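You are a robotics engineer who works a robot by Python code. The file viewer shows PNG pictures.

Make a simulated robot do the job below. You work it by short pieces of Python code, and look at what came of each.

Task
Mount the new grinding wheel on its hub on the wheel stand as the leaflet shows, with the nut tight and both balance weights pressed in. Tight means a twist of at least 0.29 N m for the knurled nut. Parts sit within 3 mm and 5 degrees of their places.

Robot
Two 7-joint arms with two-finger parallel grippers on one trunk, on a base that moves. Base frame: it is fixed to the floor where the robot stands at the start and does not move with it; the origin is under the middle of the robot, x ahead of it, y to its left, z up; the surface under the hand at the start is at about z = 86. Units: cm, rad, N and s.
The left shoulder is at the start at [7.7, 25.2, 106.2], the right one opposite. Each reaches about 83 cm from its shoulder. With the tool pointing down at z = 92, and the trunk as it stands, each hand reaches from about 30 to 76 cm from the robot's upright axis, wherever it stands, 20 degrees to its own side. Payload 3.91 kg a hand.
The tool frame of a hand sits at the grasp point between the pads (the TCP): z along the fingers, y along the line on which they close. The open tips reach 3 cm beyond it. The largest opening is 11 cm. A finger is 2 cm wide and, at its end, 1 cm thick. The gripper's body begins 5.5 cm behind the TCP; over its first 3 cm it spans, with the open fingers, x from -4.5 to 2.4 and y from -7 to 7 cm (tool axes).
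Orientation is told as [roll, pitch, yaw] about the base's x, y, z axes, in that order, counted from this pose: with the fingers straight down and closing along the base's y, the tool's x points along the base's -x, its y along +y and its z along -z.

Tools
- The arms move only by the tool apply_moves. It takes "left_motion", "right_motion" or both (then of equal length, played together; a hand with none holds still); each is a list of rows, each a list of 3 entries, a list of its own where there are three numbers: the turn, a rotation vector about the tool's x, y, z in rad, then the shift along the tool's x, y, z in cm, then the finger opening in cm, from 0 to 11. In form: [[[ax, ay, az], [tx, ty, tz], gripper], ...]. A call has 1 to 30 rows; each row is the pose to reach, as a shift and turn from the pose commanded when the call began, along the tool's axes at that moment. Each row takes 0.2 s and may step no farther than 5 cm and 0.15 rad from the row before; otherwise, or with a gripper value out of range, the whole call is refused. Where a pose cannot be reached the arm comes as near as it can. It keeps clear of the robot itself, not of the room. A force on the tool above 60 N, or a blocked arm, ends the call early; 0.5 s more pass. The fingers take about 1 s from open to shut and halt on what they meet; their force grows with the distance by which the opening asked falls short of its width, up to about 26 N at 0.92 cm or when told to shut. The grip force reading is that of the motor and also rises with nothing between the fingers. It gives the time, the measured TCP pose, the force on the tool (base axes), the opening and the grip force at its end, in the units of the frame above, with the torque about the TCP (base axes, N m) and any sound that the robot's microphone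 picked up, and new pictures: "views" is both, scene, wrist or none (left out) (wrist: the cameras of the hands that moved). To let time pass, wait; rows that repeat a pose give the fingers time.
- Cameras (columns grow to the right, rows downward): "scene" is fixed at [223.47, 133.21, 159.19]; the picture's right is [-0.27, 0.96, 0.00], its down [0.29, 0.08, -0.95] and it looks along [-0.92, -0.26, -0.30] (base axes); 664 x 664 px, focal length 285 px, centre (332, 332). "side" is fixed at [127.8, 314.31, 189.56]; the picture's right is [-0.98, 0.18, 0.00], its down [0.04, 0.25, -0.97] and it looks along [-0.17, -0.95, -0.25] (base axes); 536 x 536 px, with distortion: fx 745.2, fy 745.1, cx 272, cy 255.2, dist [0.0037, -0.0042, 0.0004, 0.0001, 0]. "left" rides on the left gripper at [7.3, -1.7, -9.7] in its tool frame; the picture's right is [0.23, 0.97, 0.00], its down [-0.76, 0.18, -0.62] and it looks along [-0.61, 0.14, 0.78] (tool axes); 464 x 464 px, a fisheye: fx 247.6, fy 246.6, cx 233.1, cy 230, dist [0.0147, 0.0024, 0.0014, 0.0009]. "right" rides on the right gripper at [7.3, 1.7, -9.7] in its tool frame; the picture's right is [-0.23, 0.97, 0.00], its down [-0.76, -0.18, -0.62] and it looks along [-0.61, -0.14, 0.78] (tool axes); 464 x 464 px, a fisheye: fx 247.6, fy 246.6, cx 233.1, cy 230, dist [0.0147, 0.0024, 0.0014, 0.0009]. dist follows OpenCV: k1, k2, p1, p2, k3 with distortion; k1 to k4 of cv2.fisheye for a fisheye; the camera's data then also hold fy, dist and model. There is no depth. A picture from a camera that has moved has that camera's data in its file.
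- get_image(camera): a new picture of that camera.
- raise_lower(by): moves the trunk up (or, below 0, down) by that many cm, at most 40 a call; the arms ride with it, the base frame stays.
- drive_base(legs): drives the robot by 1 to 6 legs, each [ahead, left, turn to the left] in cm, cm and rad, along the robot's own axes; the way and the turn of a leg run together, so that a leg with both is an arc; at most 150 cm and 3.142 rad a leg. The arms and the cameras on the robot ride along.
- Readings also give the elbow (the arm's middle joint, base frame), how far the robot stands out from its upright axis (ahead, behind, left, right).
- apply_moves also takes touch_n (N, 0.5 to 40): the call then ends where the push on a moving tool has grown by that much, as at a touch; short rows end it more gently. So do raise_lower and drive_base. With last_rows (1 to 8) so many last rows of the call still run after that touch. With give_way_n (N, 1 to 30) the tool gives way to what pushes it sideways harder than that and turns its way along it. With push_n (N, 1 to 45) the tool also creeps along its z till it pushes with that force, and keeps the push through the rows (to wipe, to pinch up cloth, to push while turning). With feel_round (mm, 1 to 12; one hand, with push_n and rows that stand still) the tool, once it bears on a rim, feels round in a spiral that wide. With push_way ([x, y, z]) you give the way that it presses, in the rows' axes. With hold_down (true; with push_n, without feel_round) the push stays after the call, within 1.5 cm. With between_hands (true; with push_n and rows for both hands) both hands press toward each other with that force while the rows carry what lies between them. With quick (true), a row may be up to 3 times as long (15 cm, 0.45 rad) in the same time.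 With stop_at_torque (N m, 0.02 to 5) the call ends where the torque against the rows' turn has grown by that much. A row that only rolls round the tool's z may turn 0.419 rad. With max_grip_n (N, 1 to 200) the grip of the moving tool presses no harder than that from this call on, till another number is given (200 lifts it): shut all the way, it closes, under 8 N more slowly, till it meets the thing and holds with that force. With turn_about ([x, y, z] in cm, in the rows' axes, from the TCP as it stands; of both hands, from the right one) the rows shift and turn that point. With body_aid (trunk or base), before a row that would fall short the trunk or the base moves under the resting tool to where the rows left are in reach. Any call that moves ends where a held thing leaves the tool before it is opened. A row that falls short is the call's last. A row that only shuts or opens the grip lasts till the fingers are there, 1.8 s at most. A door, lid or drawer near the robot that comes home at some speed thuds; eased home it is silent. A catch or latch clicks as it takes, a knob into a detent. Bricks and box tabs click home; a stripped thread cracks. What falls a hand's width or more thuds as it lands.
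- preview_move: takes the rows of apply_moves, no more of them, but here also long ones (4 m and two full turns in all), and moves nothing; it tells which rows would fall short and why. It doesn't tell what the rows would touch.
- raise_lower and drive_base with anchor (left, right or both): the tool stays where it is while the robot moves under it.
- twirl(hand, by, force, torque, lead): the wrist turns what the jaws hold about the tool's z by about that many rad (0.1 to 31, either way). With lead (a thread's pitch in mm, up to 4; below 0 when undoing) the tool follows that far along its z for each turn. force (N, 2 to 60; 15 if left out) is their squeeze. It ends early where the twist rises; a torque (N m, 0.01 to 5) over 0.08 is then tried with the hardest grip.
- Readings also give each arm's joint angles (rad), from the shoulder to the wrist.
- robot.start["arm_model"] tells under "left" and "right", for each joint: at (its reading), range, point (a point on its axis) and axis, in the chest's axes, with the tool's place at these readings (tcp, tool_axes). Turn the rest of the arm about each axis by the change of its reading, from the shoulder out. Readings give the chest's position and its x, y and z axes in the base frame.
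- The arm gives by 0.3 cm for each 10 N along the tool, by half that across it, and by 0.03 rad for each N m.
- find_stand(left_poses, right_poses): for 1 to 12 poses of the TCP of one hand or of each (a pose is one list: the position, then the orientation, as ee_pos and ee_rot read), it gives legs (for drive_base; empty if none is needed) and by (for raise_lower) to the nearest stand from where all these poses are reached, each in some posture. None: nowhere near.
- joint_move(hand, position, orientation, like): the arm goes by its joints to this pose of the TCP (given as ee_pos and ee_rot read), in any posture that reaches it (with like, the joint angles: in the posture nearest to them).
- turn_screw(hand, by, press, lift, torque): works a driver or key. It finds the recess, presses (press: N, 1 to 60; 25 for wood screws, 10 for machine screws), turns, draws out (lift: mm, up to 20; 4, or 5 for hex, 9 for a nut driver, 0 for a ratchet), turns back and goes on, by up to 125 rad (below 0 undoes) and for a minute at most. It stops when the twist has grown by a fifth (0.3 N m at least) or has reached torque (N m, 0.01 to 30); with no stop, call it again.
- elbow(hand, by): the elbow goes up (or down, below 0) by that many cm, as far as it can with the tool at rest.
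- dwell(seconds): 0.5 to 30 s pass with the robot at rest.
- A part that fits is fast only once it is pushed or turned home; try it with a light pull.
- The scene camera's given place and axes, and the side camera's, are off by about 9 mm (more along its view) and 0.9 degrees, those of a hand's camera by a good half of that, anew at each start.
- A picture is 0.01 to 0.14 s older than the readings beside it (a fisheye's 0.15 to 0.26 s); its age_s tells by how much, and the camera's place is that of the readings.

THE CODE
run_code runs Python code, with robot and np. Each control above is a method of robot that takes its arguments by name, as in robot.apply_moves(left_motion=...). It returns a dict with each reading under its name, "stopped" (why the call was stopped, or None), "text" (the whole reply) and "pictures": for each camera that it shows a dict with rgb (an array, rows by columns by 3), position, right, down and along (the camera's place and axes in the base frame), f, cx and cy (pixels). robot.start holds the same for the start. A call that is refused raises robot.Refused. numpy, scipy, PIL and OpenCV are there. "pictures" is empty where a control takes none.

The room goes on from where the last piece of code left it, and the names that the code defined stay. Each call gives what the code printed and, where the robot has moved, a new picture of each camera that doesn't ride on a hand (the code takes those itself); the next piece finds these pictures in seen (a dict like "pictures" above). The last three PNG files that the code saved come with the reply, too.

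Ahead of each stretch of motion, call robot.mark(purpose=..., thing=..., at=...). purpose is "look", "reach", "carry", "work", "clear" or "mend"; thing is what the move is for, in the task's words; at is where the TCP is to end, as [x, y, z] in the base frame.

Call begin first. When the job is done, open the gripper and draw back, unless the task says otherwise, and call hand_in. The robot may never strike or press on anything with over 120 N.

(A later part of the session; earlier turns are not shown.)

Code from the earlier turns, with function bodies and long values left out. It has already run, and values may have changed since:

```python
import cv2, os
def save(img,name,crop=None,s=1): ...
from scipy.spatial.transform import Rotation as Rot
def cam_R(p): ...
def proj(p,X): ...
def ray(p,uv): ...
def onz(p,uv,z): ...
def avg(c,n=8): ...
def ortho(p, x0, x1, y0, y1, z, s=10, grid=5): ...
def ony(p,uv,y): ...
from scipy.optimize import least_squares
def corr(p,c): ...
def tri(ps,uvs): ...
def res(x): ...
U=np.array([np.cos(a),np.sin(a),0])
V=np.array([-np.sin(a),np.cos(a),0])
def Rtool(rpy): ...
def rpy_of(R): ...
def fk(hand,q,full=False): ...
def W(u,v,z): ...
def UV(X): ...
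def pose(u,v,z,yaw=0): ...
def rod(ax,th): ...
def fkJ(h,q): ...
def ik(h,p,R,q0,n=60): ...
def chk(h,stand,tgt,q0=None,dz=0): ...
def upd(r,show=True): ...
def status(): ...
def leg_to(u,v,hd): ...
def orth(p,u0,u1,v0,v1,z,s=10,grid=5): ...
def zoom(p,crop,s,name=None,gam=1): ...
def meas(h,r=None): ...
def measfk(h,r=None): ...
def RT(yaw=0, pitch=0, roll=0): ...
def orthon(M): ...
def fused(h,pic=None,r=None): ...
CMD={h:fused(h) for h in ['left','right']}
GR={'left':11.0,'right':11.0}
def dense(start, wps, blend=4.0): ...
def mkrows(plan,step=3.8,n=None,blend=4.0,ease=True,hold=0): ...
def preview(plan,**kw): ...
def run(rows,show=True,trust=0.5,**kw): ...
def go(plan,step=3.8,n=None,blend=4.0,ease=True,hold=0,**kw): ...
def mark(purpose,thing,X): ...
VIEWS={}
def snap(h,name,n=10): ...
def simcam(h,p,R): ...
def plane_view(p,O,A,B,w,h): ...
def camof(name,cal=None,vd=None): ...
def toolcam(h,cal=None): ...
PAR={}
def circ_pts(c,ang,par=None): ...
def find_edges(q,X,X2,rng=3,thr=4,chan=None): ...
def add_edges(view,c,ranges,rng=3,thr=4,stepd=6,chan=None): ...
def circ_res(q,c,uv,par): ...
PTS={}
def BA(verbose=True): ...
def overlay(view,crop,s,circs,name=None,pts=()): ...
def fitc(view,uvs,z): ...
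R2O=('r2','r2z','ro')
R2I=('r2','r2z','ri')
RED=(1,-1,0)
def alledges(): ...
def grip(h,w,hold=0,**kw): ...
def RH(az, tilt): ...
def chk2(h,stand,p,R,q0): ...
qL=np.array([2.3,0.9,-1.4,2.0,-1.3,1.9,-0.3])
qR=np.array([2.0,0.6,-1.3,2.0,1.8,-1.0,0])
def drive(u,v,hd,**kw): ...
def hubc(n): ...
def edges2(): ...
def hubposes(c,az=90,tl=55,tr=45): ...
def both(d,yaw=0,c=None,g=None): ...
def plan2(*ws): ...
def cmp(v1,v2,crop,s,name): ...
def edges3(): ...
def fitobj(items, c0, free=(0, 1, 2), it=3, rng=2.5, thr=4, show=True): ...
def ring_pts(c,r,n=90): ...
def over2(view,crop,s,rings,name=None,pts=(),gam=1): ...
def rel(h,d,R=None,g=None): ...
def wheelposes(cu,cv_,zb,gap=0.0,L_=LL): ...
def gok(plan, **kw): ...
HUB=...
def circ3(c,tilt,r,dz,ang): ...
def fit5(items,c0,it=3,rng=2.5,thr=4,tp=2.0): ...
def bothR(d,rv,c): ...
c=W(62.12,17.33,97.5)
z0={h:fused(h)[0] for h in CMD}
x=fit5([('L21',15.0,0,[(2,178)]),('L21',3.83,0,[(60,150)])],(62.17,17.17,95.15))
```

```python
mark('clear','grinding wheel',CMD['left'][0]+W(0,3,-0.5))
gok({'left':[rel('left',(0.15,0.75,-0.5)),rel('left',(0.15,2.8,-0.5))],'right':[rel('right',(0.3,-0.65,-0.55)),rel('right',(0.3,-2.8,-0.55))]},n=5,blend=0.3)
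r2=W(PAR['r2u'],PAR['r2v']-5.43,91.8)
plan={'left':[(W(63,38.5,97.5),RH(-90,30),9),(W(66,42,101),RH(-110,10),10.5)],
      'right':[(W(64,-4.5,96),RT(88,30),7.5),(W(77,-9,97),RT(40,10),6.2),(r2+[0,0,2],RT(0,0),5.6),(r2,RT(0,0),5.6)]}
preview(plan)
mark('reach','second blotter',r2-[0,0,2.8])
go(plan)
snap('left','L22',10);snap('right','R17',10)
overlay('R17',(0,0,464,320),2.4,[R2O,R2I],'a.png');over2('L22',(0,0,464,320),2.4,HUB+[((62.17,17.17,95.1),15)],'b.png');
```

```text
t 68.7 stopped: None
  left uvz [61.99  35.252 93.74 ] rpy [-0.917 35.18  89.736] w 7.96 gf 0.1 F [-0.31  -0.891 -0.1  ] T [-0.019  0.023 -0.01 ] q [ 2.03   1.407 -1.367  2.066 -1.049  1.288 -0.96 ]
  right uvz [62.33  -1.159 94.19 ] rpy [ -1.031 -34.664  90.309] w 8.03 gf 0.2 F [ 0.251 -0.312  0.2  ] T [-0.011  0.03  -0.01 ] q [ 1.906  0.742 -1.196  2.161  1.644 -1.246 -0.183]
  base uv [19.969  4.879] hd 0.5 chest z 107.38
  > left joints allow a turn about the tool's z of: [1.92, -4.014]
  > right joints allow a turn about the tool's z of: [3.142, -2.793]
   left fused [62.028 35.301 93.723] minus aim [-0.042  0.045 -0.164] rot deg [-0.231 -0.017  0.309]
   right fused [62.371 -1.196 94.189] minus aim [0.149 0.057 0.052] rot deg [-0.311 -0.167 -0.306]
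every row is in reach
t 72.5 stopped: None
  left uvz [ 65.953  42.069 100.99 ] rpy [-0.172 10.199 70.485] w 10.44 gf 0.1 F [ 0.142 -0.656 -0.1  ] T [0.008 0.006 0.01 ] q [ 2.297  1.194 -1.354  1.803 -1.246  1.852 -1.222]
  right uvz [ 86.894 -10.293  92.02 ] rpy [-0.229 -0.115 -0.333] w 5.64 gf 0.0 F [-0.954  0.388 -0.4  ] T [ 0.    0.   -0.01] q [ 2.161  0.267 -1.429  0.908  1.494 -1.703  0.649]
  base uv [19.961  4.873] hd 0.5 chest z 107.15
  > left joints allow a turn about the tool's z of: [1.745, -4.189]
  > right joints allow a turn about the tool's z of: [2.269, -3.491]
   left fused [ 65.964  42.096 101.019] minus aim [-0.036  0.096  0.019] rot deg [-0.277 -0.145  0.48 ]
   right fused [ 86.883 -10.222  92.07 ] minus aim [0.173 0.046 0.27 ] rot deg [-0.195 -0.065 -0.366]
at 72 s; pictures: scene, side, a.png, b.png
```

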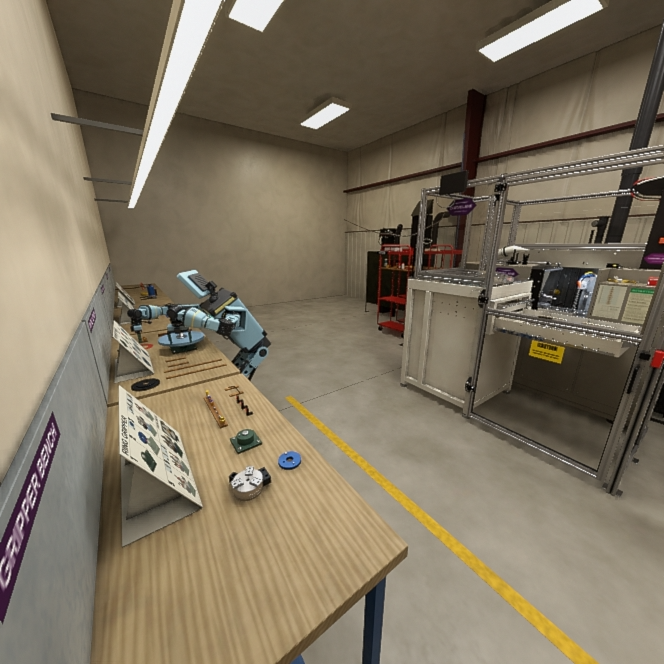

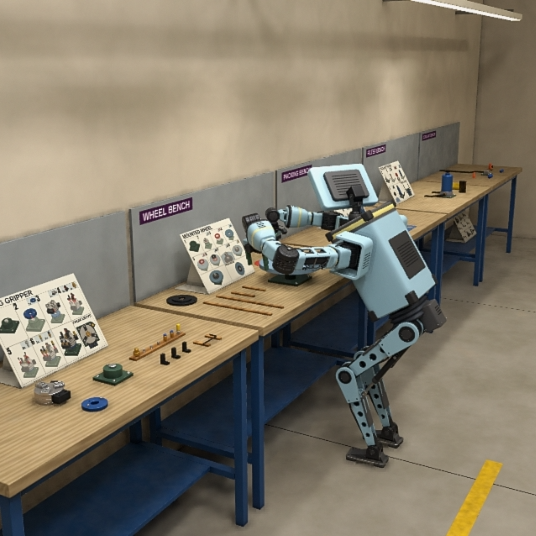

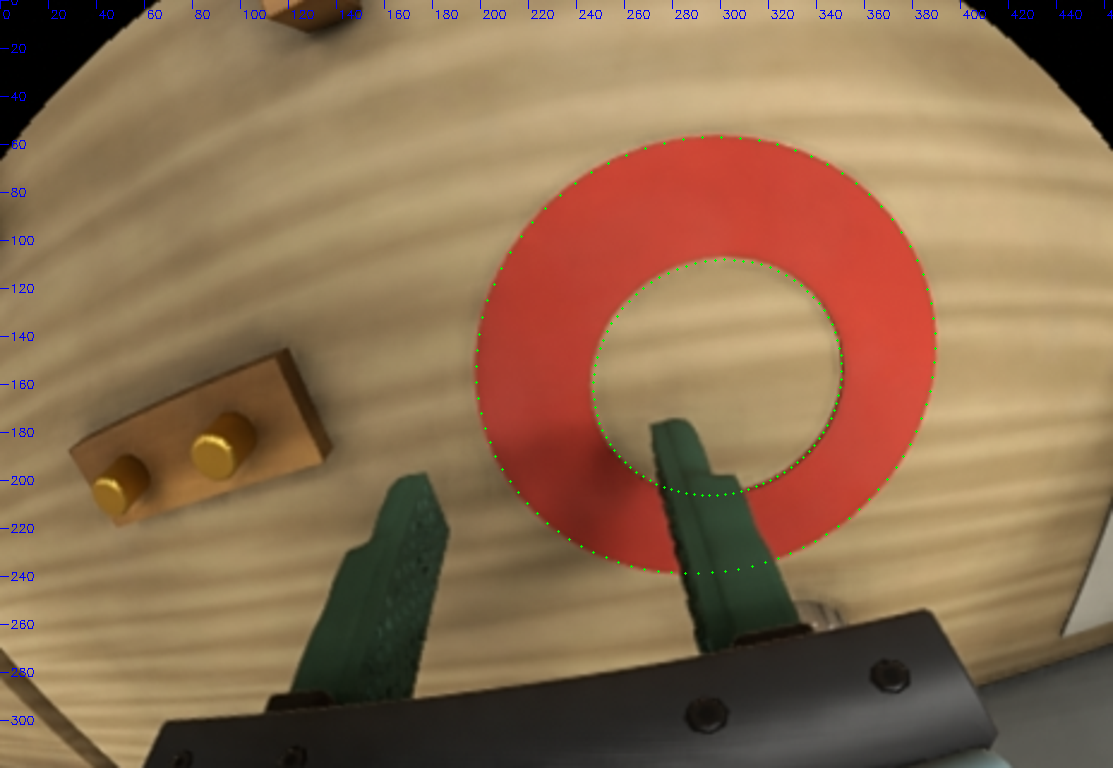

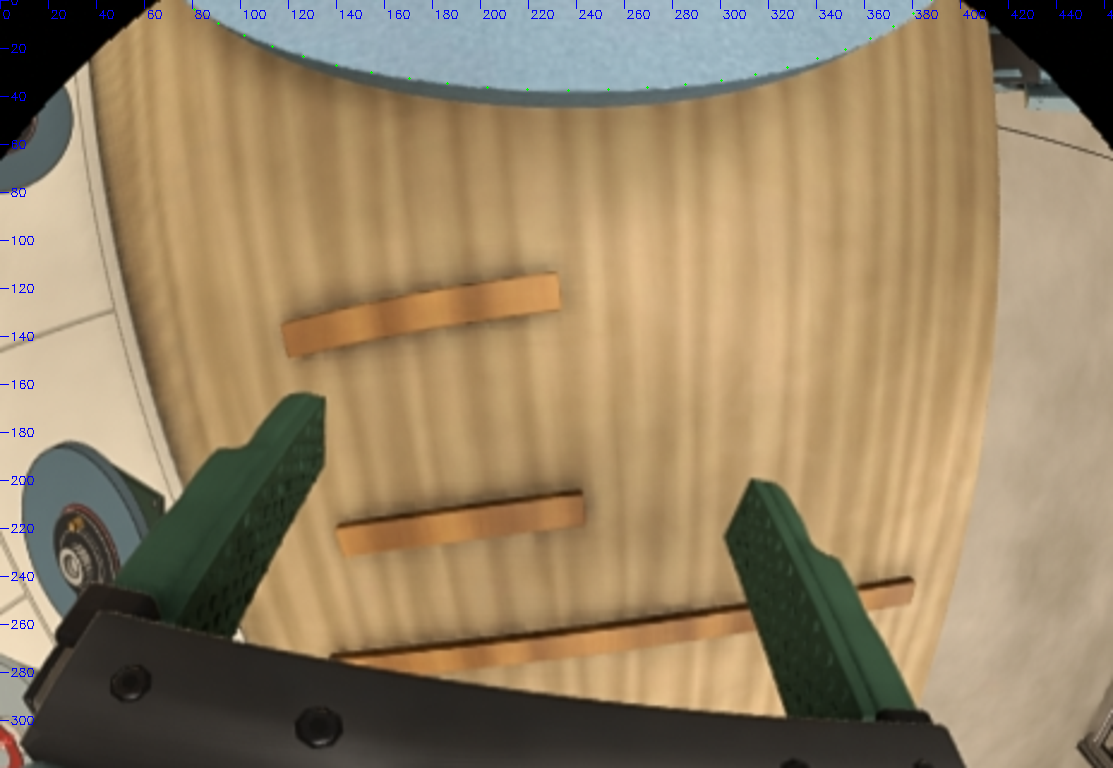

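```python
for h in CMD: CMD[h]=fused(h)
c=fitobj([('R17',7.18,0,[(40,350)],RED),('R17',3.82,0,[(50,330)],RED)],(PAR['r2u'],PAR['r2v'],PAR['r2z']))
gp=W(c[0],c[1]-5.43,88.65)
go({'right':[(gp+[0,0,0.9],RT(0,0),4.6),(gp,RT(0,0),4.6)]},step=0.45,blend=0.2,touch_n=2.5)
snap('right','R18',8)
overlay('R18',(130,120,400,290),4,[R2O,R2I],'a.png');
```

```text
fit [86.639 -4.854 86.183] n 145 med res 0.3
t 74.9 stopped: stopped in row 10 (right hand): the force on the tool changed by as much as was asked; the commanded pose now lies on the row's line, as far along as the tool got
  left uvz [ 65.924  42.072 100.97 ] rpy [-0.172 10.199 70.485] w 10.44 gf 0.1 F [-0.998 -0.674 -0.2  ] T [0.022 0.005 0.04 ] q [ 2.29   1.196 -1.36   1.805 -1.248  1.845 -1.223]
  right uvz [ 86.769 -10.137  89.01 ] rpy [-0.229 -0.115  0.125] w 4.64 gf 0.1 F [-0.281  0.031 -0.3  ] T [ 0.003 -0.036  0.01 ] q [ 2.112  0.281 -1.456  0.937  1.485 -1.648  0.654]
  base uv [19.961  4.873] hd 0.5 chest z 107.34
  > right joints allow a turn about the tool's z of: [2.269, -3.665]
  > stopped in row 10 (right hand): the force on the tool changed by as much as was asked; the commanded pose now lies on the row's line, as far along as the tool got
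   right fused [ 86.711 -10.203  89.   ] minus aim [0.072 0.082 0.35 ] rot deg [-0.28  -0.079  0.06 ]
at 75 s; pictures: scene, side, a.png
```

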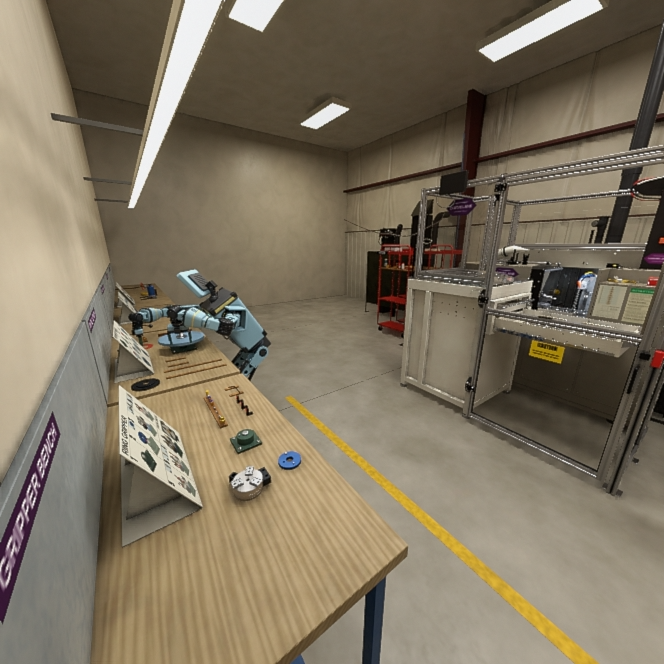

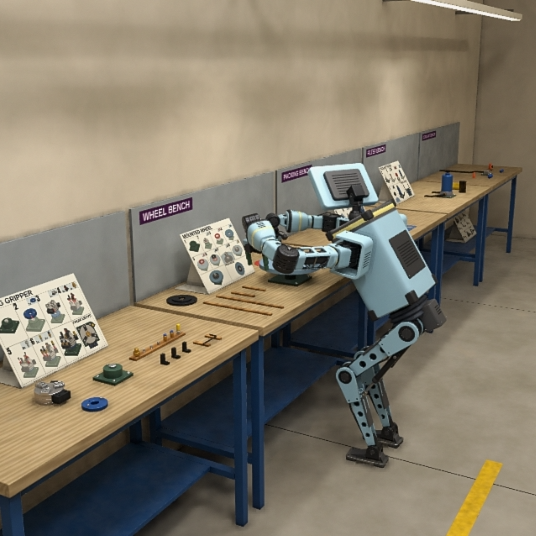

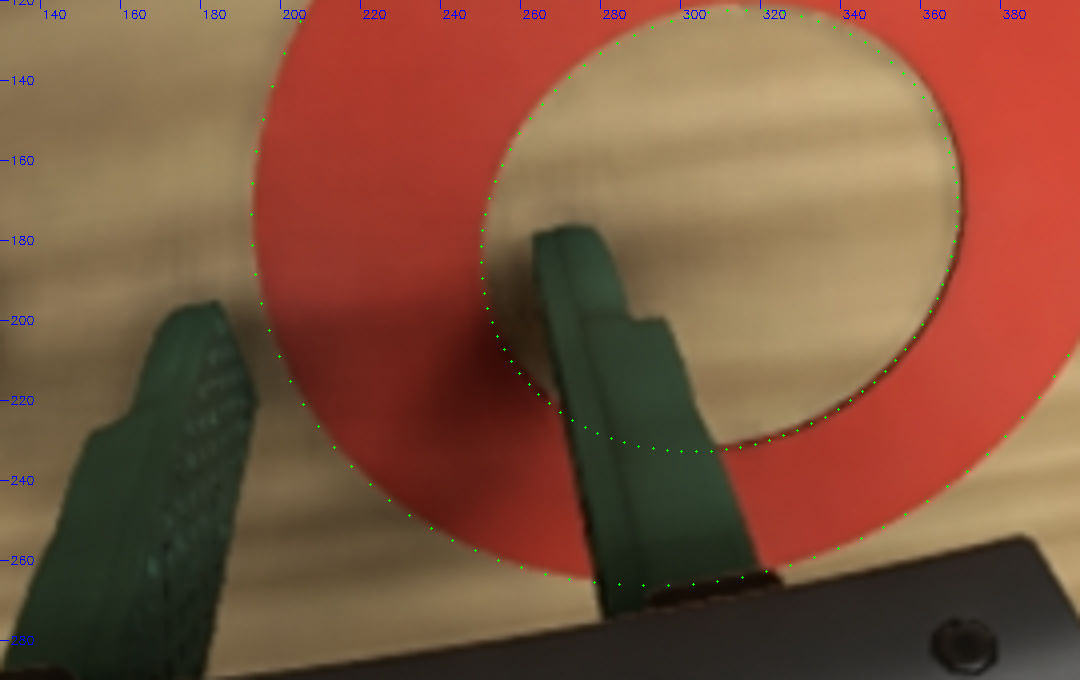

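```python
run({'right_motion':[[[0,0,0],[0,0,0.09],4.6],[[0,0,0],[0,0,0.09],0]]+[[[0,0,0],[0,0,0.09],0]]*5},max_grip_n=10)
snap('right','R19',8)
c=fitobj([('R19',7.18,0,[(45,330)],RED),('R19',3.82,0,[(0,230)],RED)],(86.65,-4.8,86.18))
pr,Rr=fused('right');off=UV(pr)-c;print(off)
over2('R19',(130,120,400,290),4,[(c,7.18),(c,3.82)],'a.png');
```

```text
t 77.2 stopped: None
  left uvz [ 65.924  42.072 100.97 ] rpy [-0.172 10.199 70.485] w 10.44 gf 0.0 F [-0.611  0.92   0.3  ] T [ 0.017  0.027 -0.01 ] q [ 2.29   1.196 -1.36   1.805 -1.248  1.845 -1.223]
  right uvz [ 86.831 -10.151  88.99 ] rpy [-0.115 -0.057  0.125] w 3.4 gf 8.5 F [0.95  0.893 1.3  ] T [0.056 0.058 0.01 ] q [ 2.11   0.279 -1.452  0.932  1.485 -1.648  0.649]
  base uv [19.961  4.873] hd 0.5 chest z 107.35
  > right joints allow a turn about the tool's z of: [2.269, -3.665]
   right fused [ 86.775 -10.196  89.009] minus aim [0.064 0.007 0.099] rot deg [0.239 0.027 0.101]
fit [86.729 -4.71  86.158] n 128 med res 0.21
[ 0.046 -5.486  2.85 ]
at 77 s; pictures: scene, side, a.png
```

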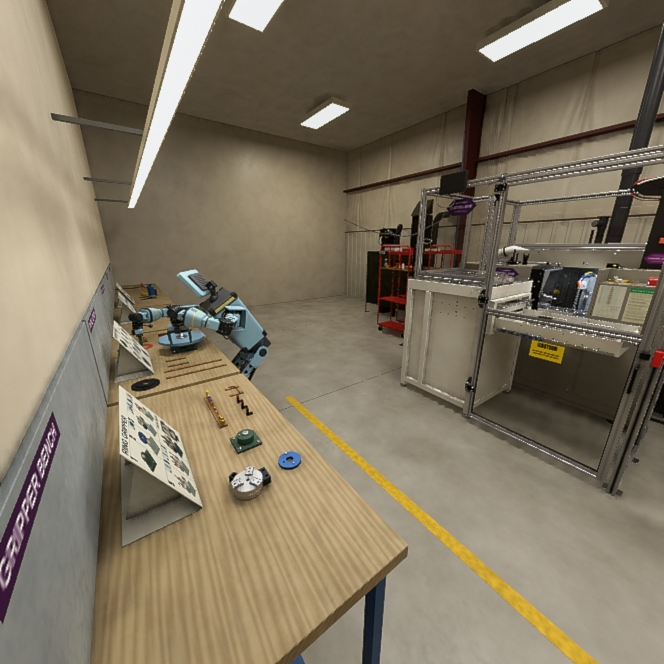

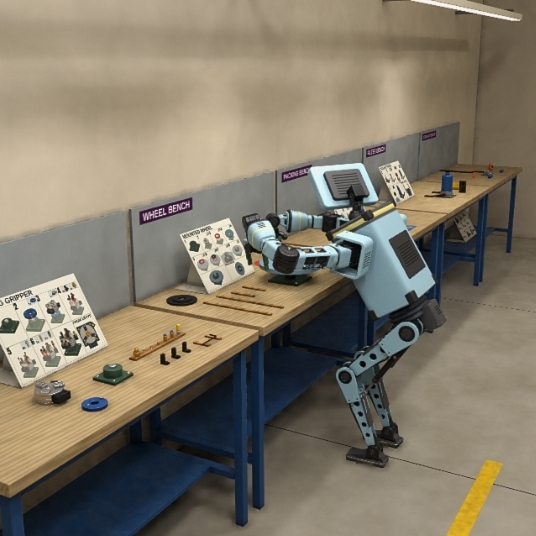

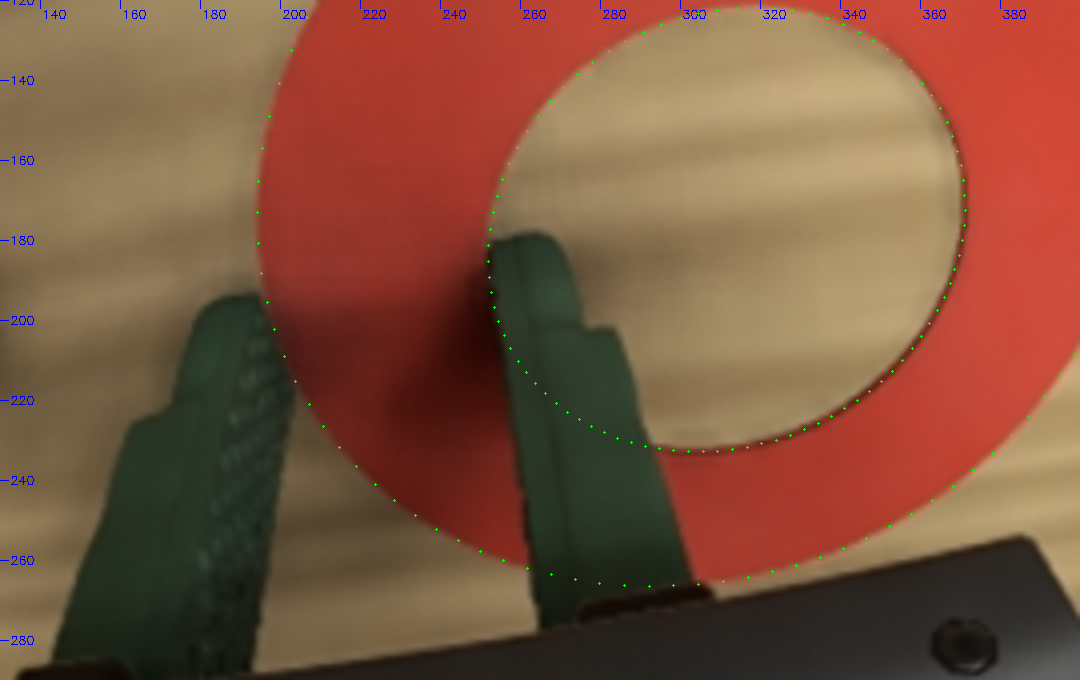

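```python
tg=W(62.17+off[0],17.17+off[1],99.6)
mark('carry','second blotter',tg-[0,0,0.65])
go({'right':[rel('right',(0,0,2.2))]},n=3)
snap('right','R20',8)
x=fit5([('R20',7.18,0,[(45,330)],RED),('R20',3.82,0,[(0,230)],RED)],UV(fused('right')[0])-off)
cmp('R19','R20',(150,30,440,290),3.5,'a.png')
```

```text
t 78.3 stopped: None
  left uvz [ 65.945  42.063 100.97 ] rpy [-0.172 10.199 70.485] w 10.44 gf 0.0 F [ 0.642 -0.639  0.   ] T [-0.019  0.023 -0.02 ] q [ 2.29   1.196 -1.36   1.805 -1.248  1.845 -1.223]
  right uvz [ 86.672 -10.305  91.14 ] rpy [-0.172 -0.057  0.125] w 3.4 gf 9.2 F [ 0.206 -1.374  0.4  ] T [ 0.008  0.006 -0.01 ] q [ 2.14   0.281 -1.436  0.935  1.492 -1.684  0.651]
  base uv [19.961  4.873] hd 0.5 chest z 107.34
  > right joints allow a turn about the tool's z of: [2.269, -3.665]
   right fused [ 86.684 -10.313  91.154] minus aim [-0.059 -0.114 -0.005] rot deg [0.076 0.009 0.058]
fit5 [86.641 -4.84  88.282  0.008  0.101] n [94, 77] med 0.16
at 78 s; pictures: scene, side, a.png
```

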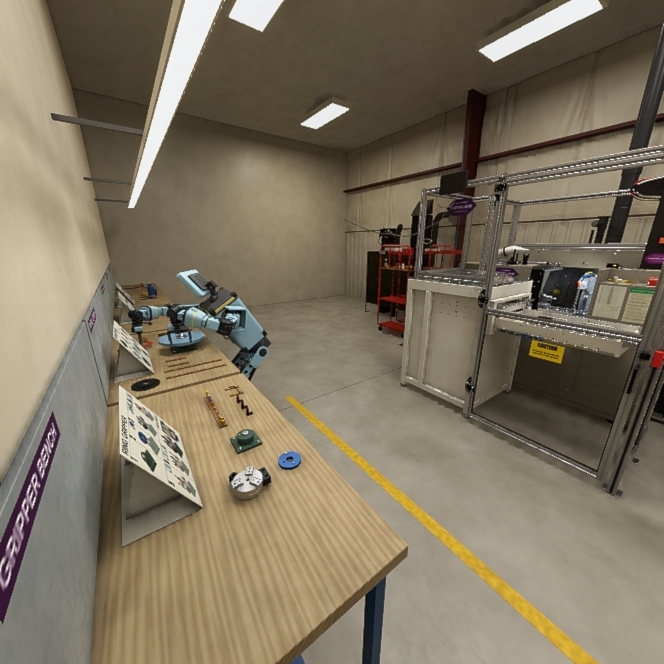

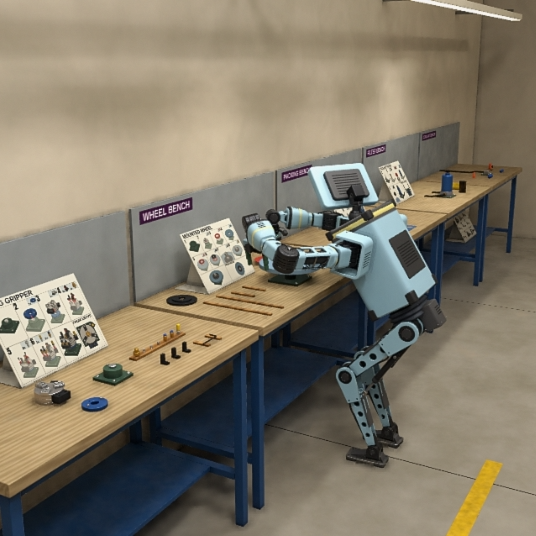

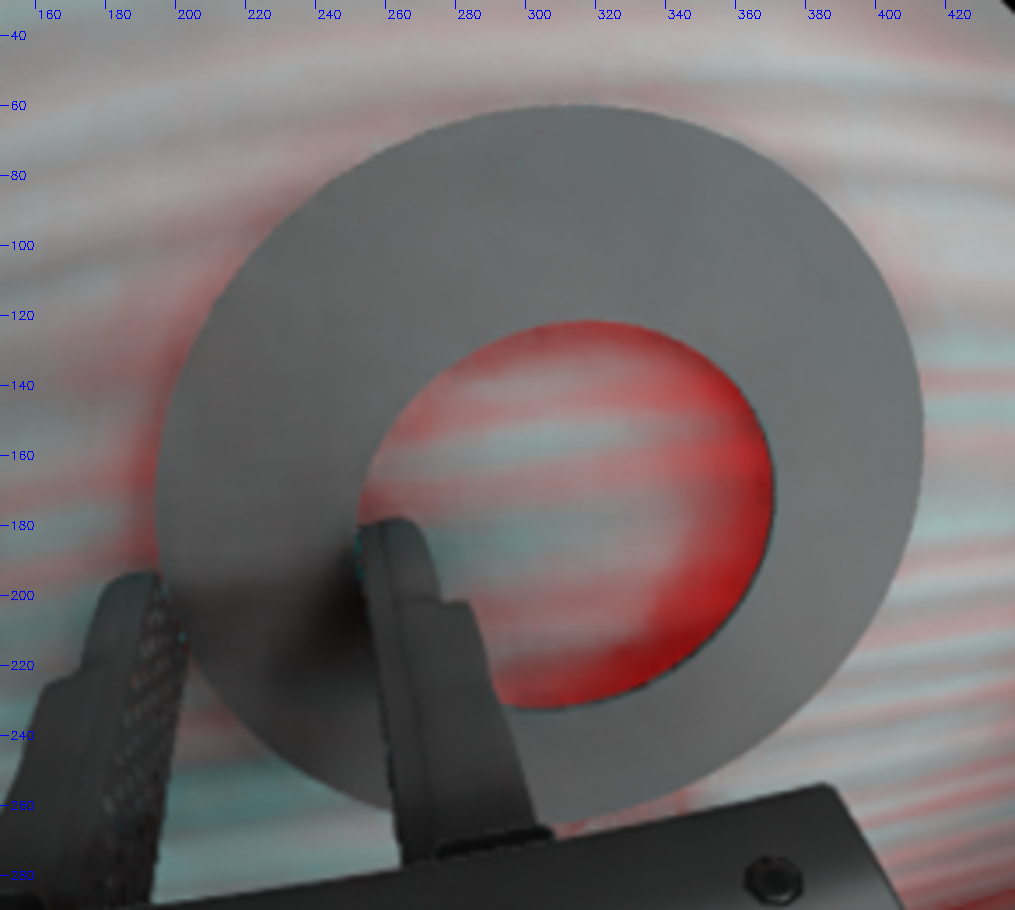

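```python
Rr=CMD['right'][1]
tg=W(62.17+off[0],17.17+off[1],99.45)
plan={'right':[(CMD['right'][0]+W(-1.5,1.2,9),Rr,0),(W(70,5,102.5),Rr,0),(tg+[0,0,3.0],Rr,0),(tg,Rr,0)]}
preview(plan,step=3.2)
go(plan,step=3.2,hold=1)
snap('right','R21',10)
cr=UV(fused('right')[0])-off
ch=fitobj([('R21',1.29,5.0,[(0,360)])],(62.17,17.17,92.9),free=(0,1,2),thr=2,rng=3.5)
cr_=fitobj([('R21',7.18,0,[(45,330)],RED),('R21',3.82,0,[(0,230)],RED)],cr)
print(ch[:2]-cr_[:2])
over2('R21',(220,90,400,260),6,[(ch+[0,0,3],3.57),(ch+[0,0,5],1.29),(cr_,3.82)],'a.png');
```

```text
every row is in reach
t 81.6 stopped: None
  left uvz [ 65.951  42.055 100.97 ] rpy [-0.172 10.199 70.485] w 10.44 gf 0.2 F [-0.127  0.796 -1.   ] T [0.036 0.003 0.   ] q [ 2.265  1.192 -1.326  1.805 -1.255  1.855 -1.22 ]
  right uvz [62.112 11.561 99.46 ] rpy [-0.172 -0.057  0.125] w 3.4 gf 9.2 F [ 0.594 -0.42  -0.2  ] T [-0.025  0.031  0.   ] q [ 2.372  0.052 -1.459  1.625  1.815 -1.679  1.599]
  base uv [19.961  4.873] hd 0.5 chest z 107.33
  > right joints allow a turn about the tool's z of: [1.745, -4.538]
   right fused [62.091 11.61  99.5  ] minus aim [-0.125 -0.074  0.05 ] rot deg [ 0.03  -0.003  0.067]
fit [62.083 17.088 92.937] n 77 med res 0.3
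fit [62.048 17.079 96.644] n 129 med res 0.1
[0.035 0.008]
at 82 s; pictures: scene, side, a.png
```

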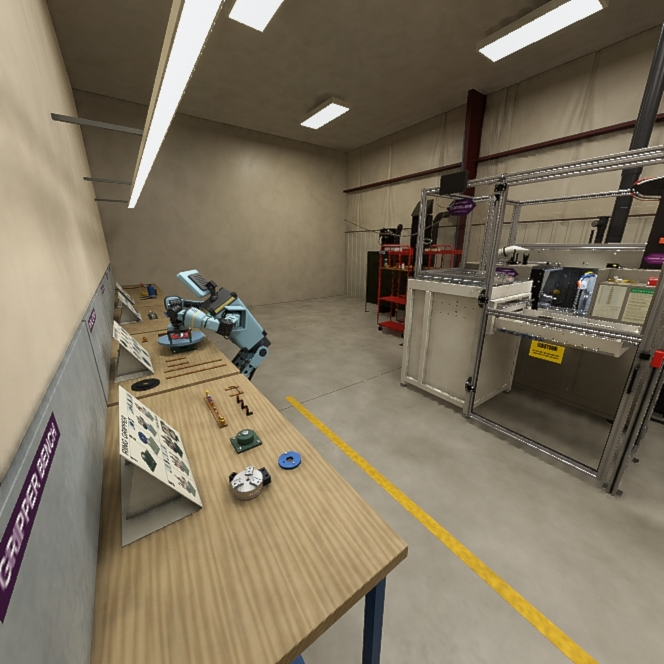

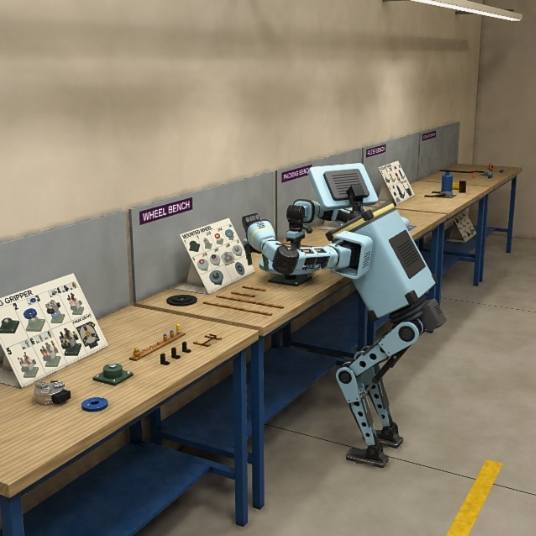

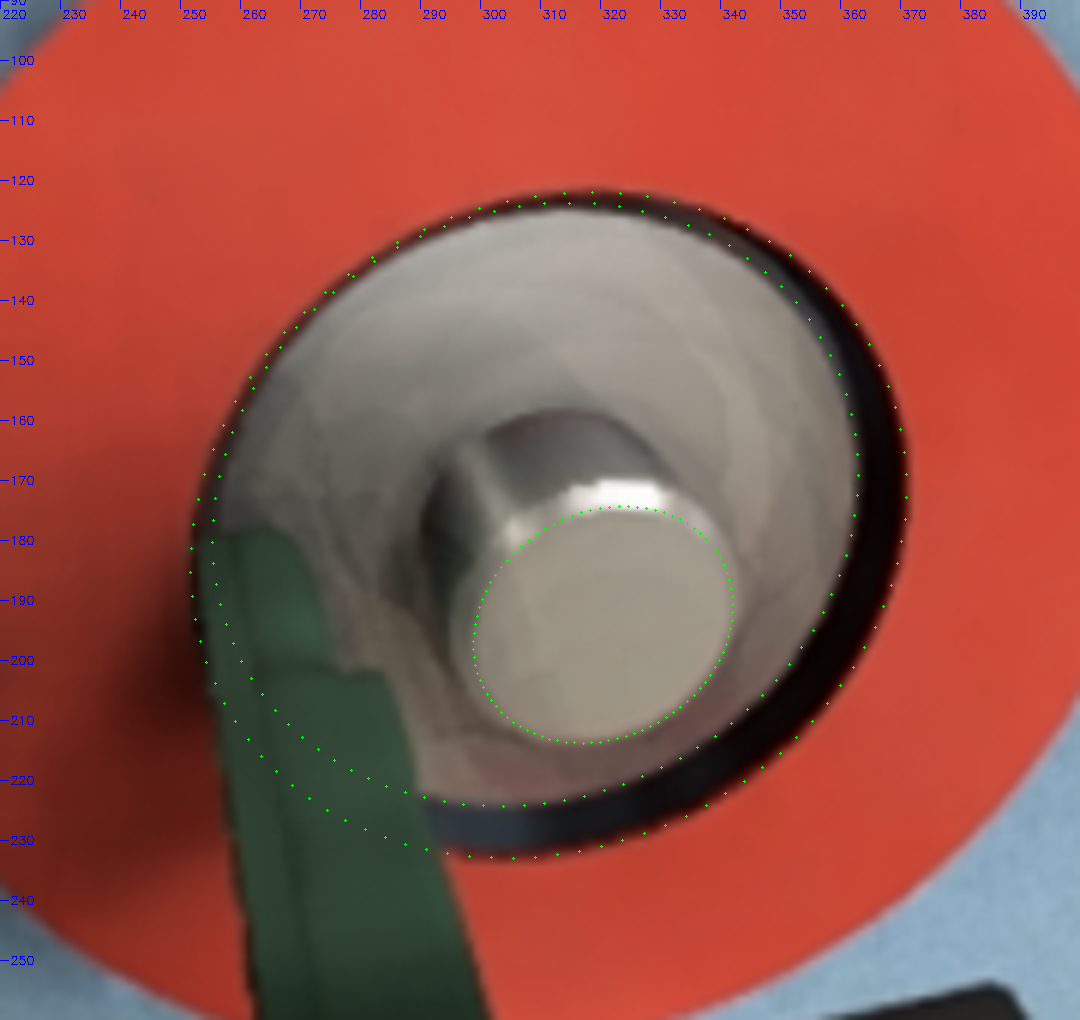

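```python
Rs=CMD['right'][1]; d=[float(x) for x in Rs.T@W(0.04,0.02,-0.48)]
run({'right_motion':[[[0,0,0],[x*0.6 for x in d],0],[[0,0,0],d,0],[[0,0,0],d,0],[[0,0,0],d,4.3],[[0,0,0],d,4.3]]})
snap('right','R22',8)
x=fit5([('R22',7.18,0,[(45,330)],RED)],(62.12,17.12,95.3),rng=4)
over2('R22',(150,30,440,290),3.5,[(x[:3],7.18)],'a.png');
```

```text
t 82.9 stopped: None
  left uvz [ 65.938  42.071 100.97 ] rpy [-0.172 10.199 70.485] w 10.44 gf 0.0 F [-0.954  0.388  0.3  ] T [0.016 0.013 0.01 ] q [ 2.265  1.192 -1.326  1.805 -1.255  1.855 -1.22 ]
  right uvz [62.204 11.622 99.02 ] rpy [-0.172 -0.057  0.125] w 4.31 gf 0.0 F [-0.171 -0.266  0.3  ] T [ 0.012  0.048 -0.01 ] q [ 2.365  0.052 -1.464  1.623  1.808 -1.676  1.595]
  base uv [19.961  4.873] hd 0.5 chest z 107.33
  > right joints allow a turn about the tool's z of: [1.745, -4.538]
   right fused [62.247 11.6   99.092] minus aim [ 0.053 -0.067  0.097] rot deg [-0.036 -0.003  0.021]
fit5 [62.138 17.159 95.313  0.026  0.122] n [95] med 0.04
at 83 s; pictures: scene, side, a.png
```

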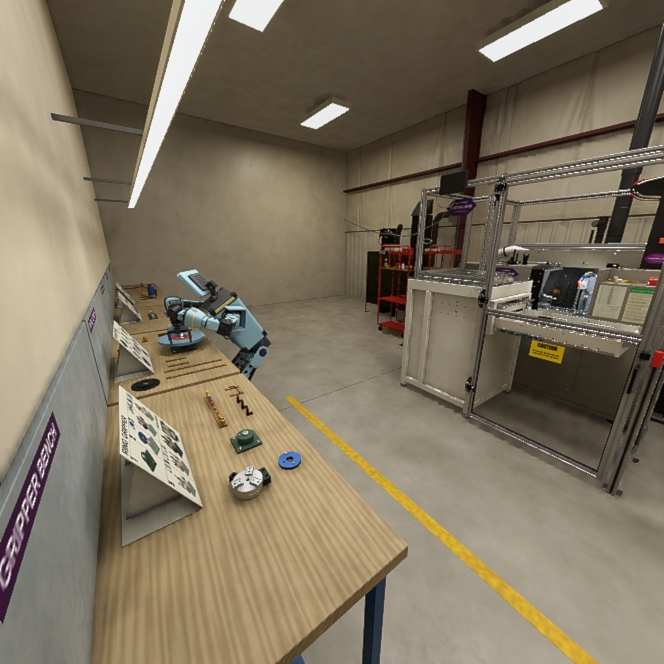

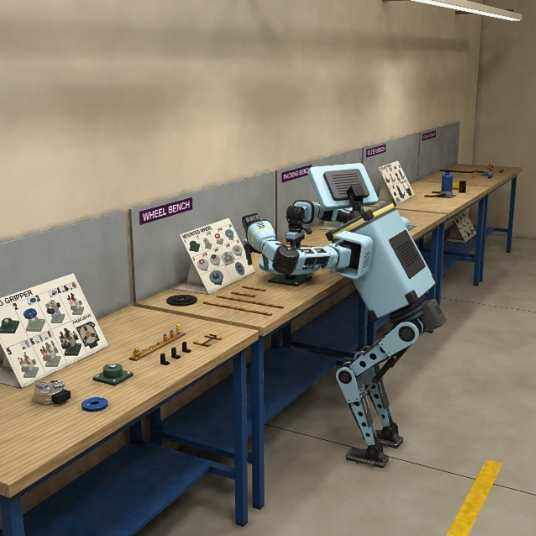

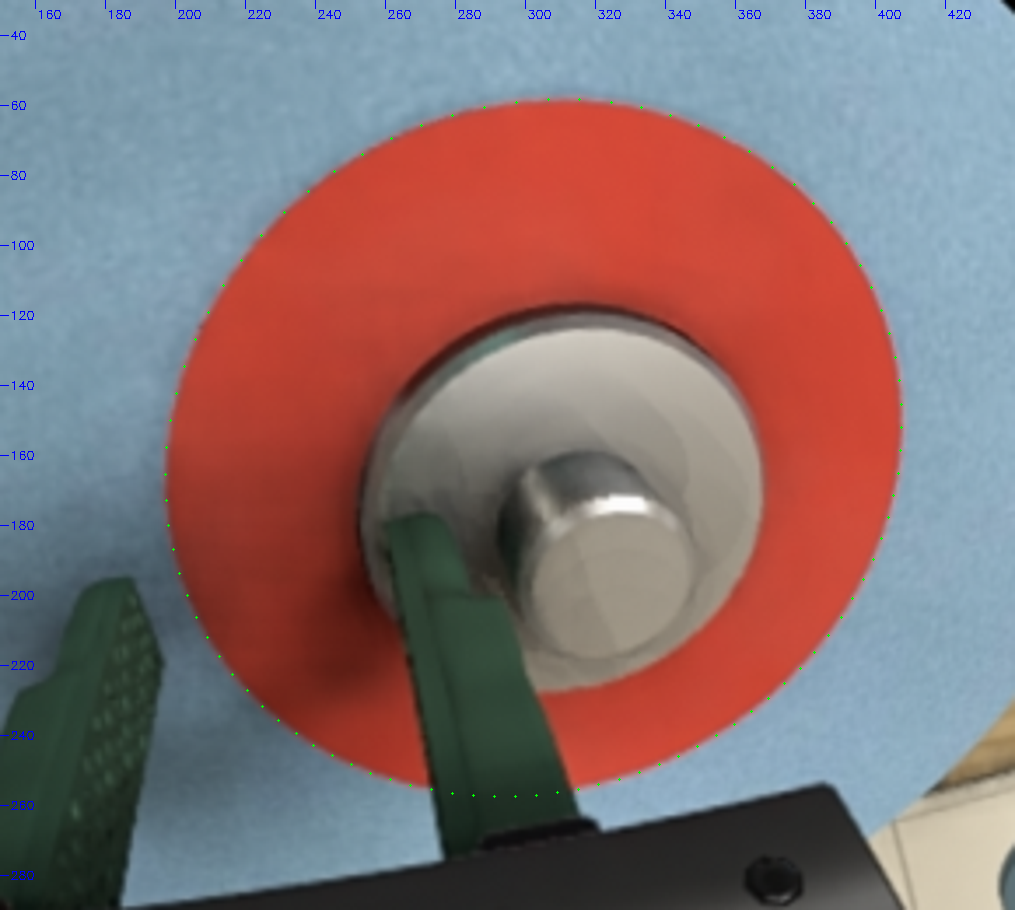

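```python
FC=np.array([89.3,68.9])
ims=[]
for v,crop,s in [('L2',(415,130,464,185),8),('L1',(375,270,425,325),8),('R3',(50,200,120,255),8)]:
    ims.append(over2(v,crop,s,[((*FC,87.1),6.75),((*FC,87.7),4.3)],gam=0.5))
save(np.hstack(ims),'a.png')
ims=[]
for v,crop,s in [('R2',(130,210,190,265),8),('L11',(0,170,40,280),4),('side',(162,288,202,313),17.6)]:
    ims.append(over2(v,crop,s,[((*FC,87.1),6.75),((*FC,87.7),4.3)],gam=0.5))
save(np.hstack(ims),'b.png')
NC=UV(PTS['nuttop']);print(NC)
ims=[]
for v,crop,s in [('L2',(35,55,85,105),9),('R1',(414,255,464,305),9),('L10',(0,55,50,105),9)]:
    ims.append(over2(v,crop,s,[((NC[0],NC[1],NC[2]),2.4),((NC[0],NC[1],85.95),2.4),(NC,1.45)]))
save(np.hstack(ims),'c.png')
```

```text
[98.911 -3.102 87.513]
at 83 s; pictures: a.png, b.png, c.png
```

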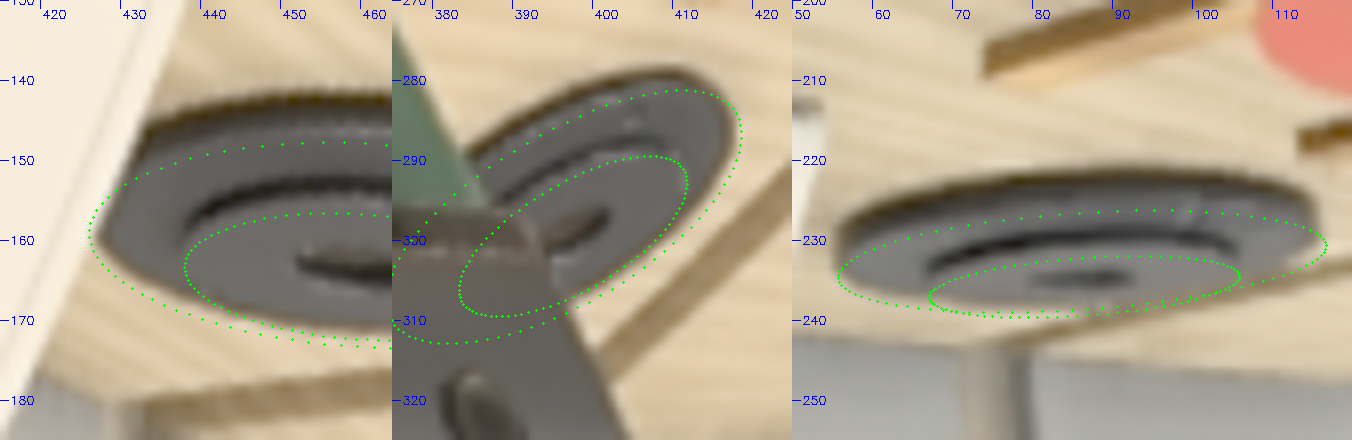

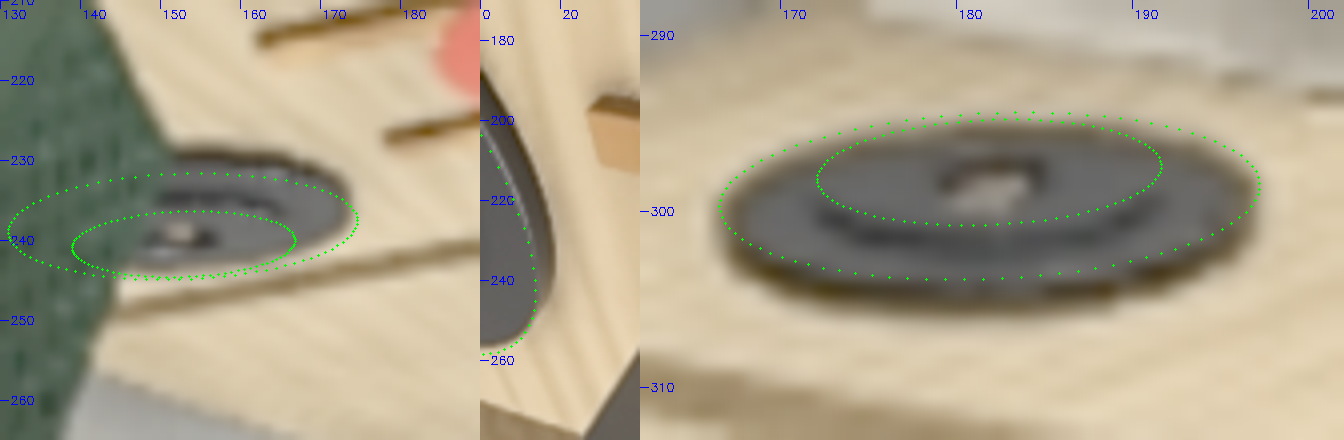

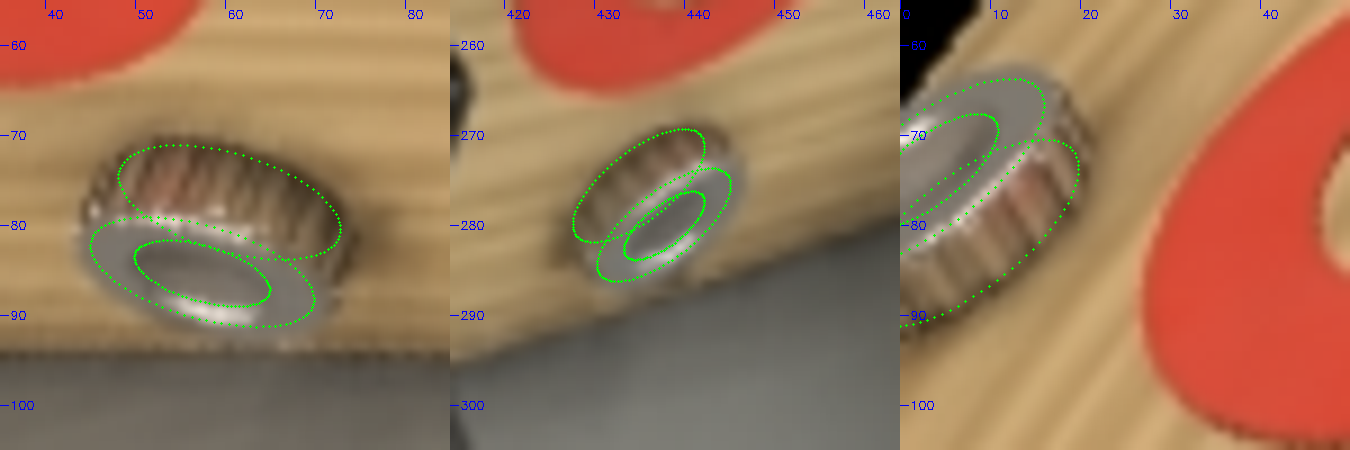

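```python
print('bench edge',UV(onz(camof('L3'),[(297,2),(400,95),(440,165)],85.93)),UV(onz(camof('R2'),[(355,5),(340,100)],85.93)))
Cs=camof('side');p=snap('side','side2',4);p['rgb']=p['rgb']
def onu(p,uv,u):
    d=ray(p,uv);t=(u-p['position']@U)/(d@U);return UV(p['position']+d*t[:,None])
im=zoom(VIEWS['side2'],(230,260,450,500),4.5,gam=0.6)
for z in [10,20,30,40,50,60,70,80]:
    uv=(proj(Cs,np.array([W(45,-40,z),W(45,75,z)]))-[230,260])*4.5
    cv2.line(im,tuple(uv[0].astype(int)),tuple(uv[1].astype(int)),(255,255,0),1);cv2.putText(im,str(z),tuple(uv[1].astype(int)),0,0.5,(255,255,0),1)
save(im,'a.png')
for st in [(26,24,7.5),(25,24,7.5)]:
    print(st)
    for h,nm,p_,R in [('left','flange',W(89.4,68.7,89.8),RT(90,0)),('left','flange',W(89.4,68.7,89.8),RT(30,0)),('left','flange up',W(89.4,68.7,94),RT(30,0)),('left','place',W(62.2,17.2,102),RT(0,0)),('left','place',W(62.2,17.2,102),RT(-60,0)),('left','place',W(62.2,17.2,102),RT(120,0)),
        ('right','nut',W(98.9,-3.1,89.2),RT(0,0)),('right','nut up',W(98.9,-3.1,94),RT(0,0)),('right','place',W(62.2,17.2,102),RT(0,0)),('right','place',W(62.2,17.2,102),RT(90,0)),('right','w',W(84,-25,90),RT(0,0)),('right','w',W(84,-25,90),RT(90,0)),('right','wp',W(62.2,22.5,101),RT(90,0))]:
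        q,e,mg,el=chk2(h,st,p_,R,qL+[0,0,0,-.5,0,0,-.5] if h=='left' else qR+[0,0,0,-.5,0,-.5,.5]);print('  ',h,nm,'err %.1f mg %.2f'%(e,mg),np.round(q,2),np.round(el))
```

```text
bench edge [[41.206 41.963 85.93 ]
 [40.807 54.754 85.93 ]
 [41.685 65.866 85.93 ]] [[41.274 14.836 85.93 ]
 [41.079 29.354 85.93 ]]
(26, 24, 7.5)
   left flange err 0.0 mg 0.43 [ 2.21  0.52 -1.67  0.72 -1.48  1.58 -1.5 ] [ 38.  39. 108.]
   left flange err 0.0 mg 0.42 [ 2.21  0.52 -1.66  0.72 -1.49  1.59 -2.55] [ 38.  39. 108.]
   left flange up err 0.0 mg 0.37 [ 2.29  0.5  -1.71  0.68 -1.43  1.64 -2.57] [ 38.  39. 111.]
   left place err 0.0 mg 0.31 [ 2.55 -0.09 -1.49  1.64 -1.16  1.58 -1.53] [ 38.  19. 120.]
   left place err 0.0 mg 0.31 [ 2.53 -0.09 -1.47  1.64 -1.18  1.6  -2.56] [ 38.  19. 119.]
   left place err 0.0 mg 0.31 [ 2.55 -0.09 -1.5   1.64 -1.15  1.57  0.57] [ 38.  19. 120.]
   right nut err 0.0 mg 0.42 [ 2.19  0.52 -1.64  0.71  1.63 -1.58  0.32] [ 38. -39. 108.]
   right nut up err 0.0 mg 0.37 [ 2.29  0.5  -1.7   0.67  1.7  -1.64  0.3 ] [ 38. -38. 110.]
   right place err 0.0 mg 0.30 [ 2.54  0.62 -1.47  2.22  2.04 -1.63  1.76] [ 34. -42. 118.]
   right place err 0.0 mg 0.30 [ 2.54  0.62 -1.47  2.22  2.04 -1.63  0.19] [ 34. -42. 118.]
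   right w err 0.0 mg 0.36 [ 2.18  1.27 -1.54  1.37  1.57 -1.64  0.23] [ 20. -56. 107.]
   right w err 0.0 mg 0.36 [ 2.16  1.27 -1.52  1.37  1.56 -1.65 -1.34] [ 20. -56. 107.]
   right wp err 0.0 mg 0.39 [ 2.52  0.45 -1.49  2.12  1.99 -1.59  0.25] [ 37. -37. 118.]
(25, 24, 7.5)
   left flange err 0.0 mg 0.42 [ 2.2   0.45 -1.65  0.59 -1.49  1.59 -1.56] [ 39.  37. 108.]
   left flange err 0.0 mg 0.39 [ 2.2   0.46 -1.64  0.59 -1.5   1.59 -2.61] [ 39.  37. 108.]
   left flange up err 0.0 mg 0.36 [ 2.27  0.43 -1.69  0.54 -1.46  1.65 -2.64] [ 39.  36. 110.]
   left place err 0.0 mg 0.31 [ 2.55 -0.09 -1.5   1.61 -1.16  1.58 -1.56] [ 38.  19. 120.]
   left place err 0.0 mg 0.31 [ 2.52 -0.09 -1.48  1.61 -1.18  1.61 -2.59] [ 38.  19. 119.]
   left place err 0.0 mg 0.31 [ 2.55 -0.09 -1.51  1.61 -1.16  1.58  0.54] [ 38.  19. 120.]
   right nut err 0.0 mg 0.42 [ 2.18  0.45 -1.62  0.57  1.61 -1.59  0.25] [ 39. -37. 107.]
   right nut up err 0.0 mg 0.35 [ 2.27  0.42 -1.67  0.51  1.67 -1.66  0.22] [ 39. -36. 110.]
   right place err 0.0 mg 0.32 [ 2.54  0.62 -1.49  2.19  2.03 -1.63  1.72] [ 34. -42. 118.]
   right place err 0.0 mg 0.32 [ 2.54  0.62 -1.49  2.19  2.03 -1.63  0.15] [ 34. -42. 118.]
   right w err 0.0 mg 0.37 [ 2.19  1.24 -1.56  1.32  1.57 -1.64  0.21] [ 21. -56. 107.]
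   right w err 0.0 mg 0.36 [ 2.17  1.24 -1.53  1.32  1.56 -1.64 -1.36] [ 21. -56. 107.]
   right wp err 0.0 mg 0.41 [ 2.52  0.46 -1.51  2.09  1.99 -1.6   0.22] [ 37. -37. 118.]
at 83 s; pictures: a.png
```

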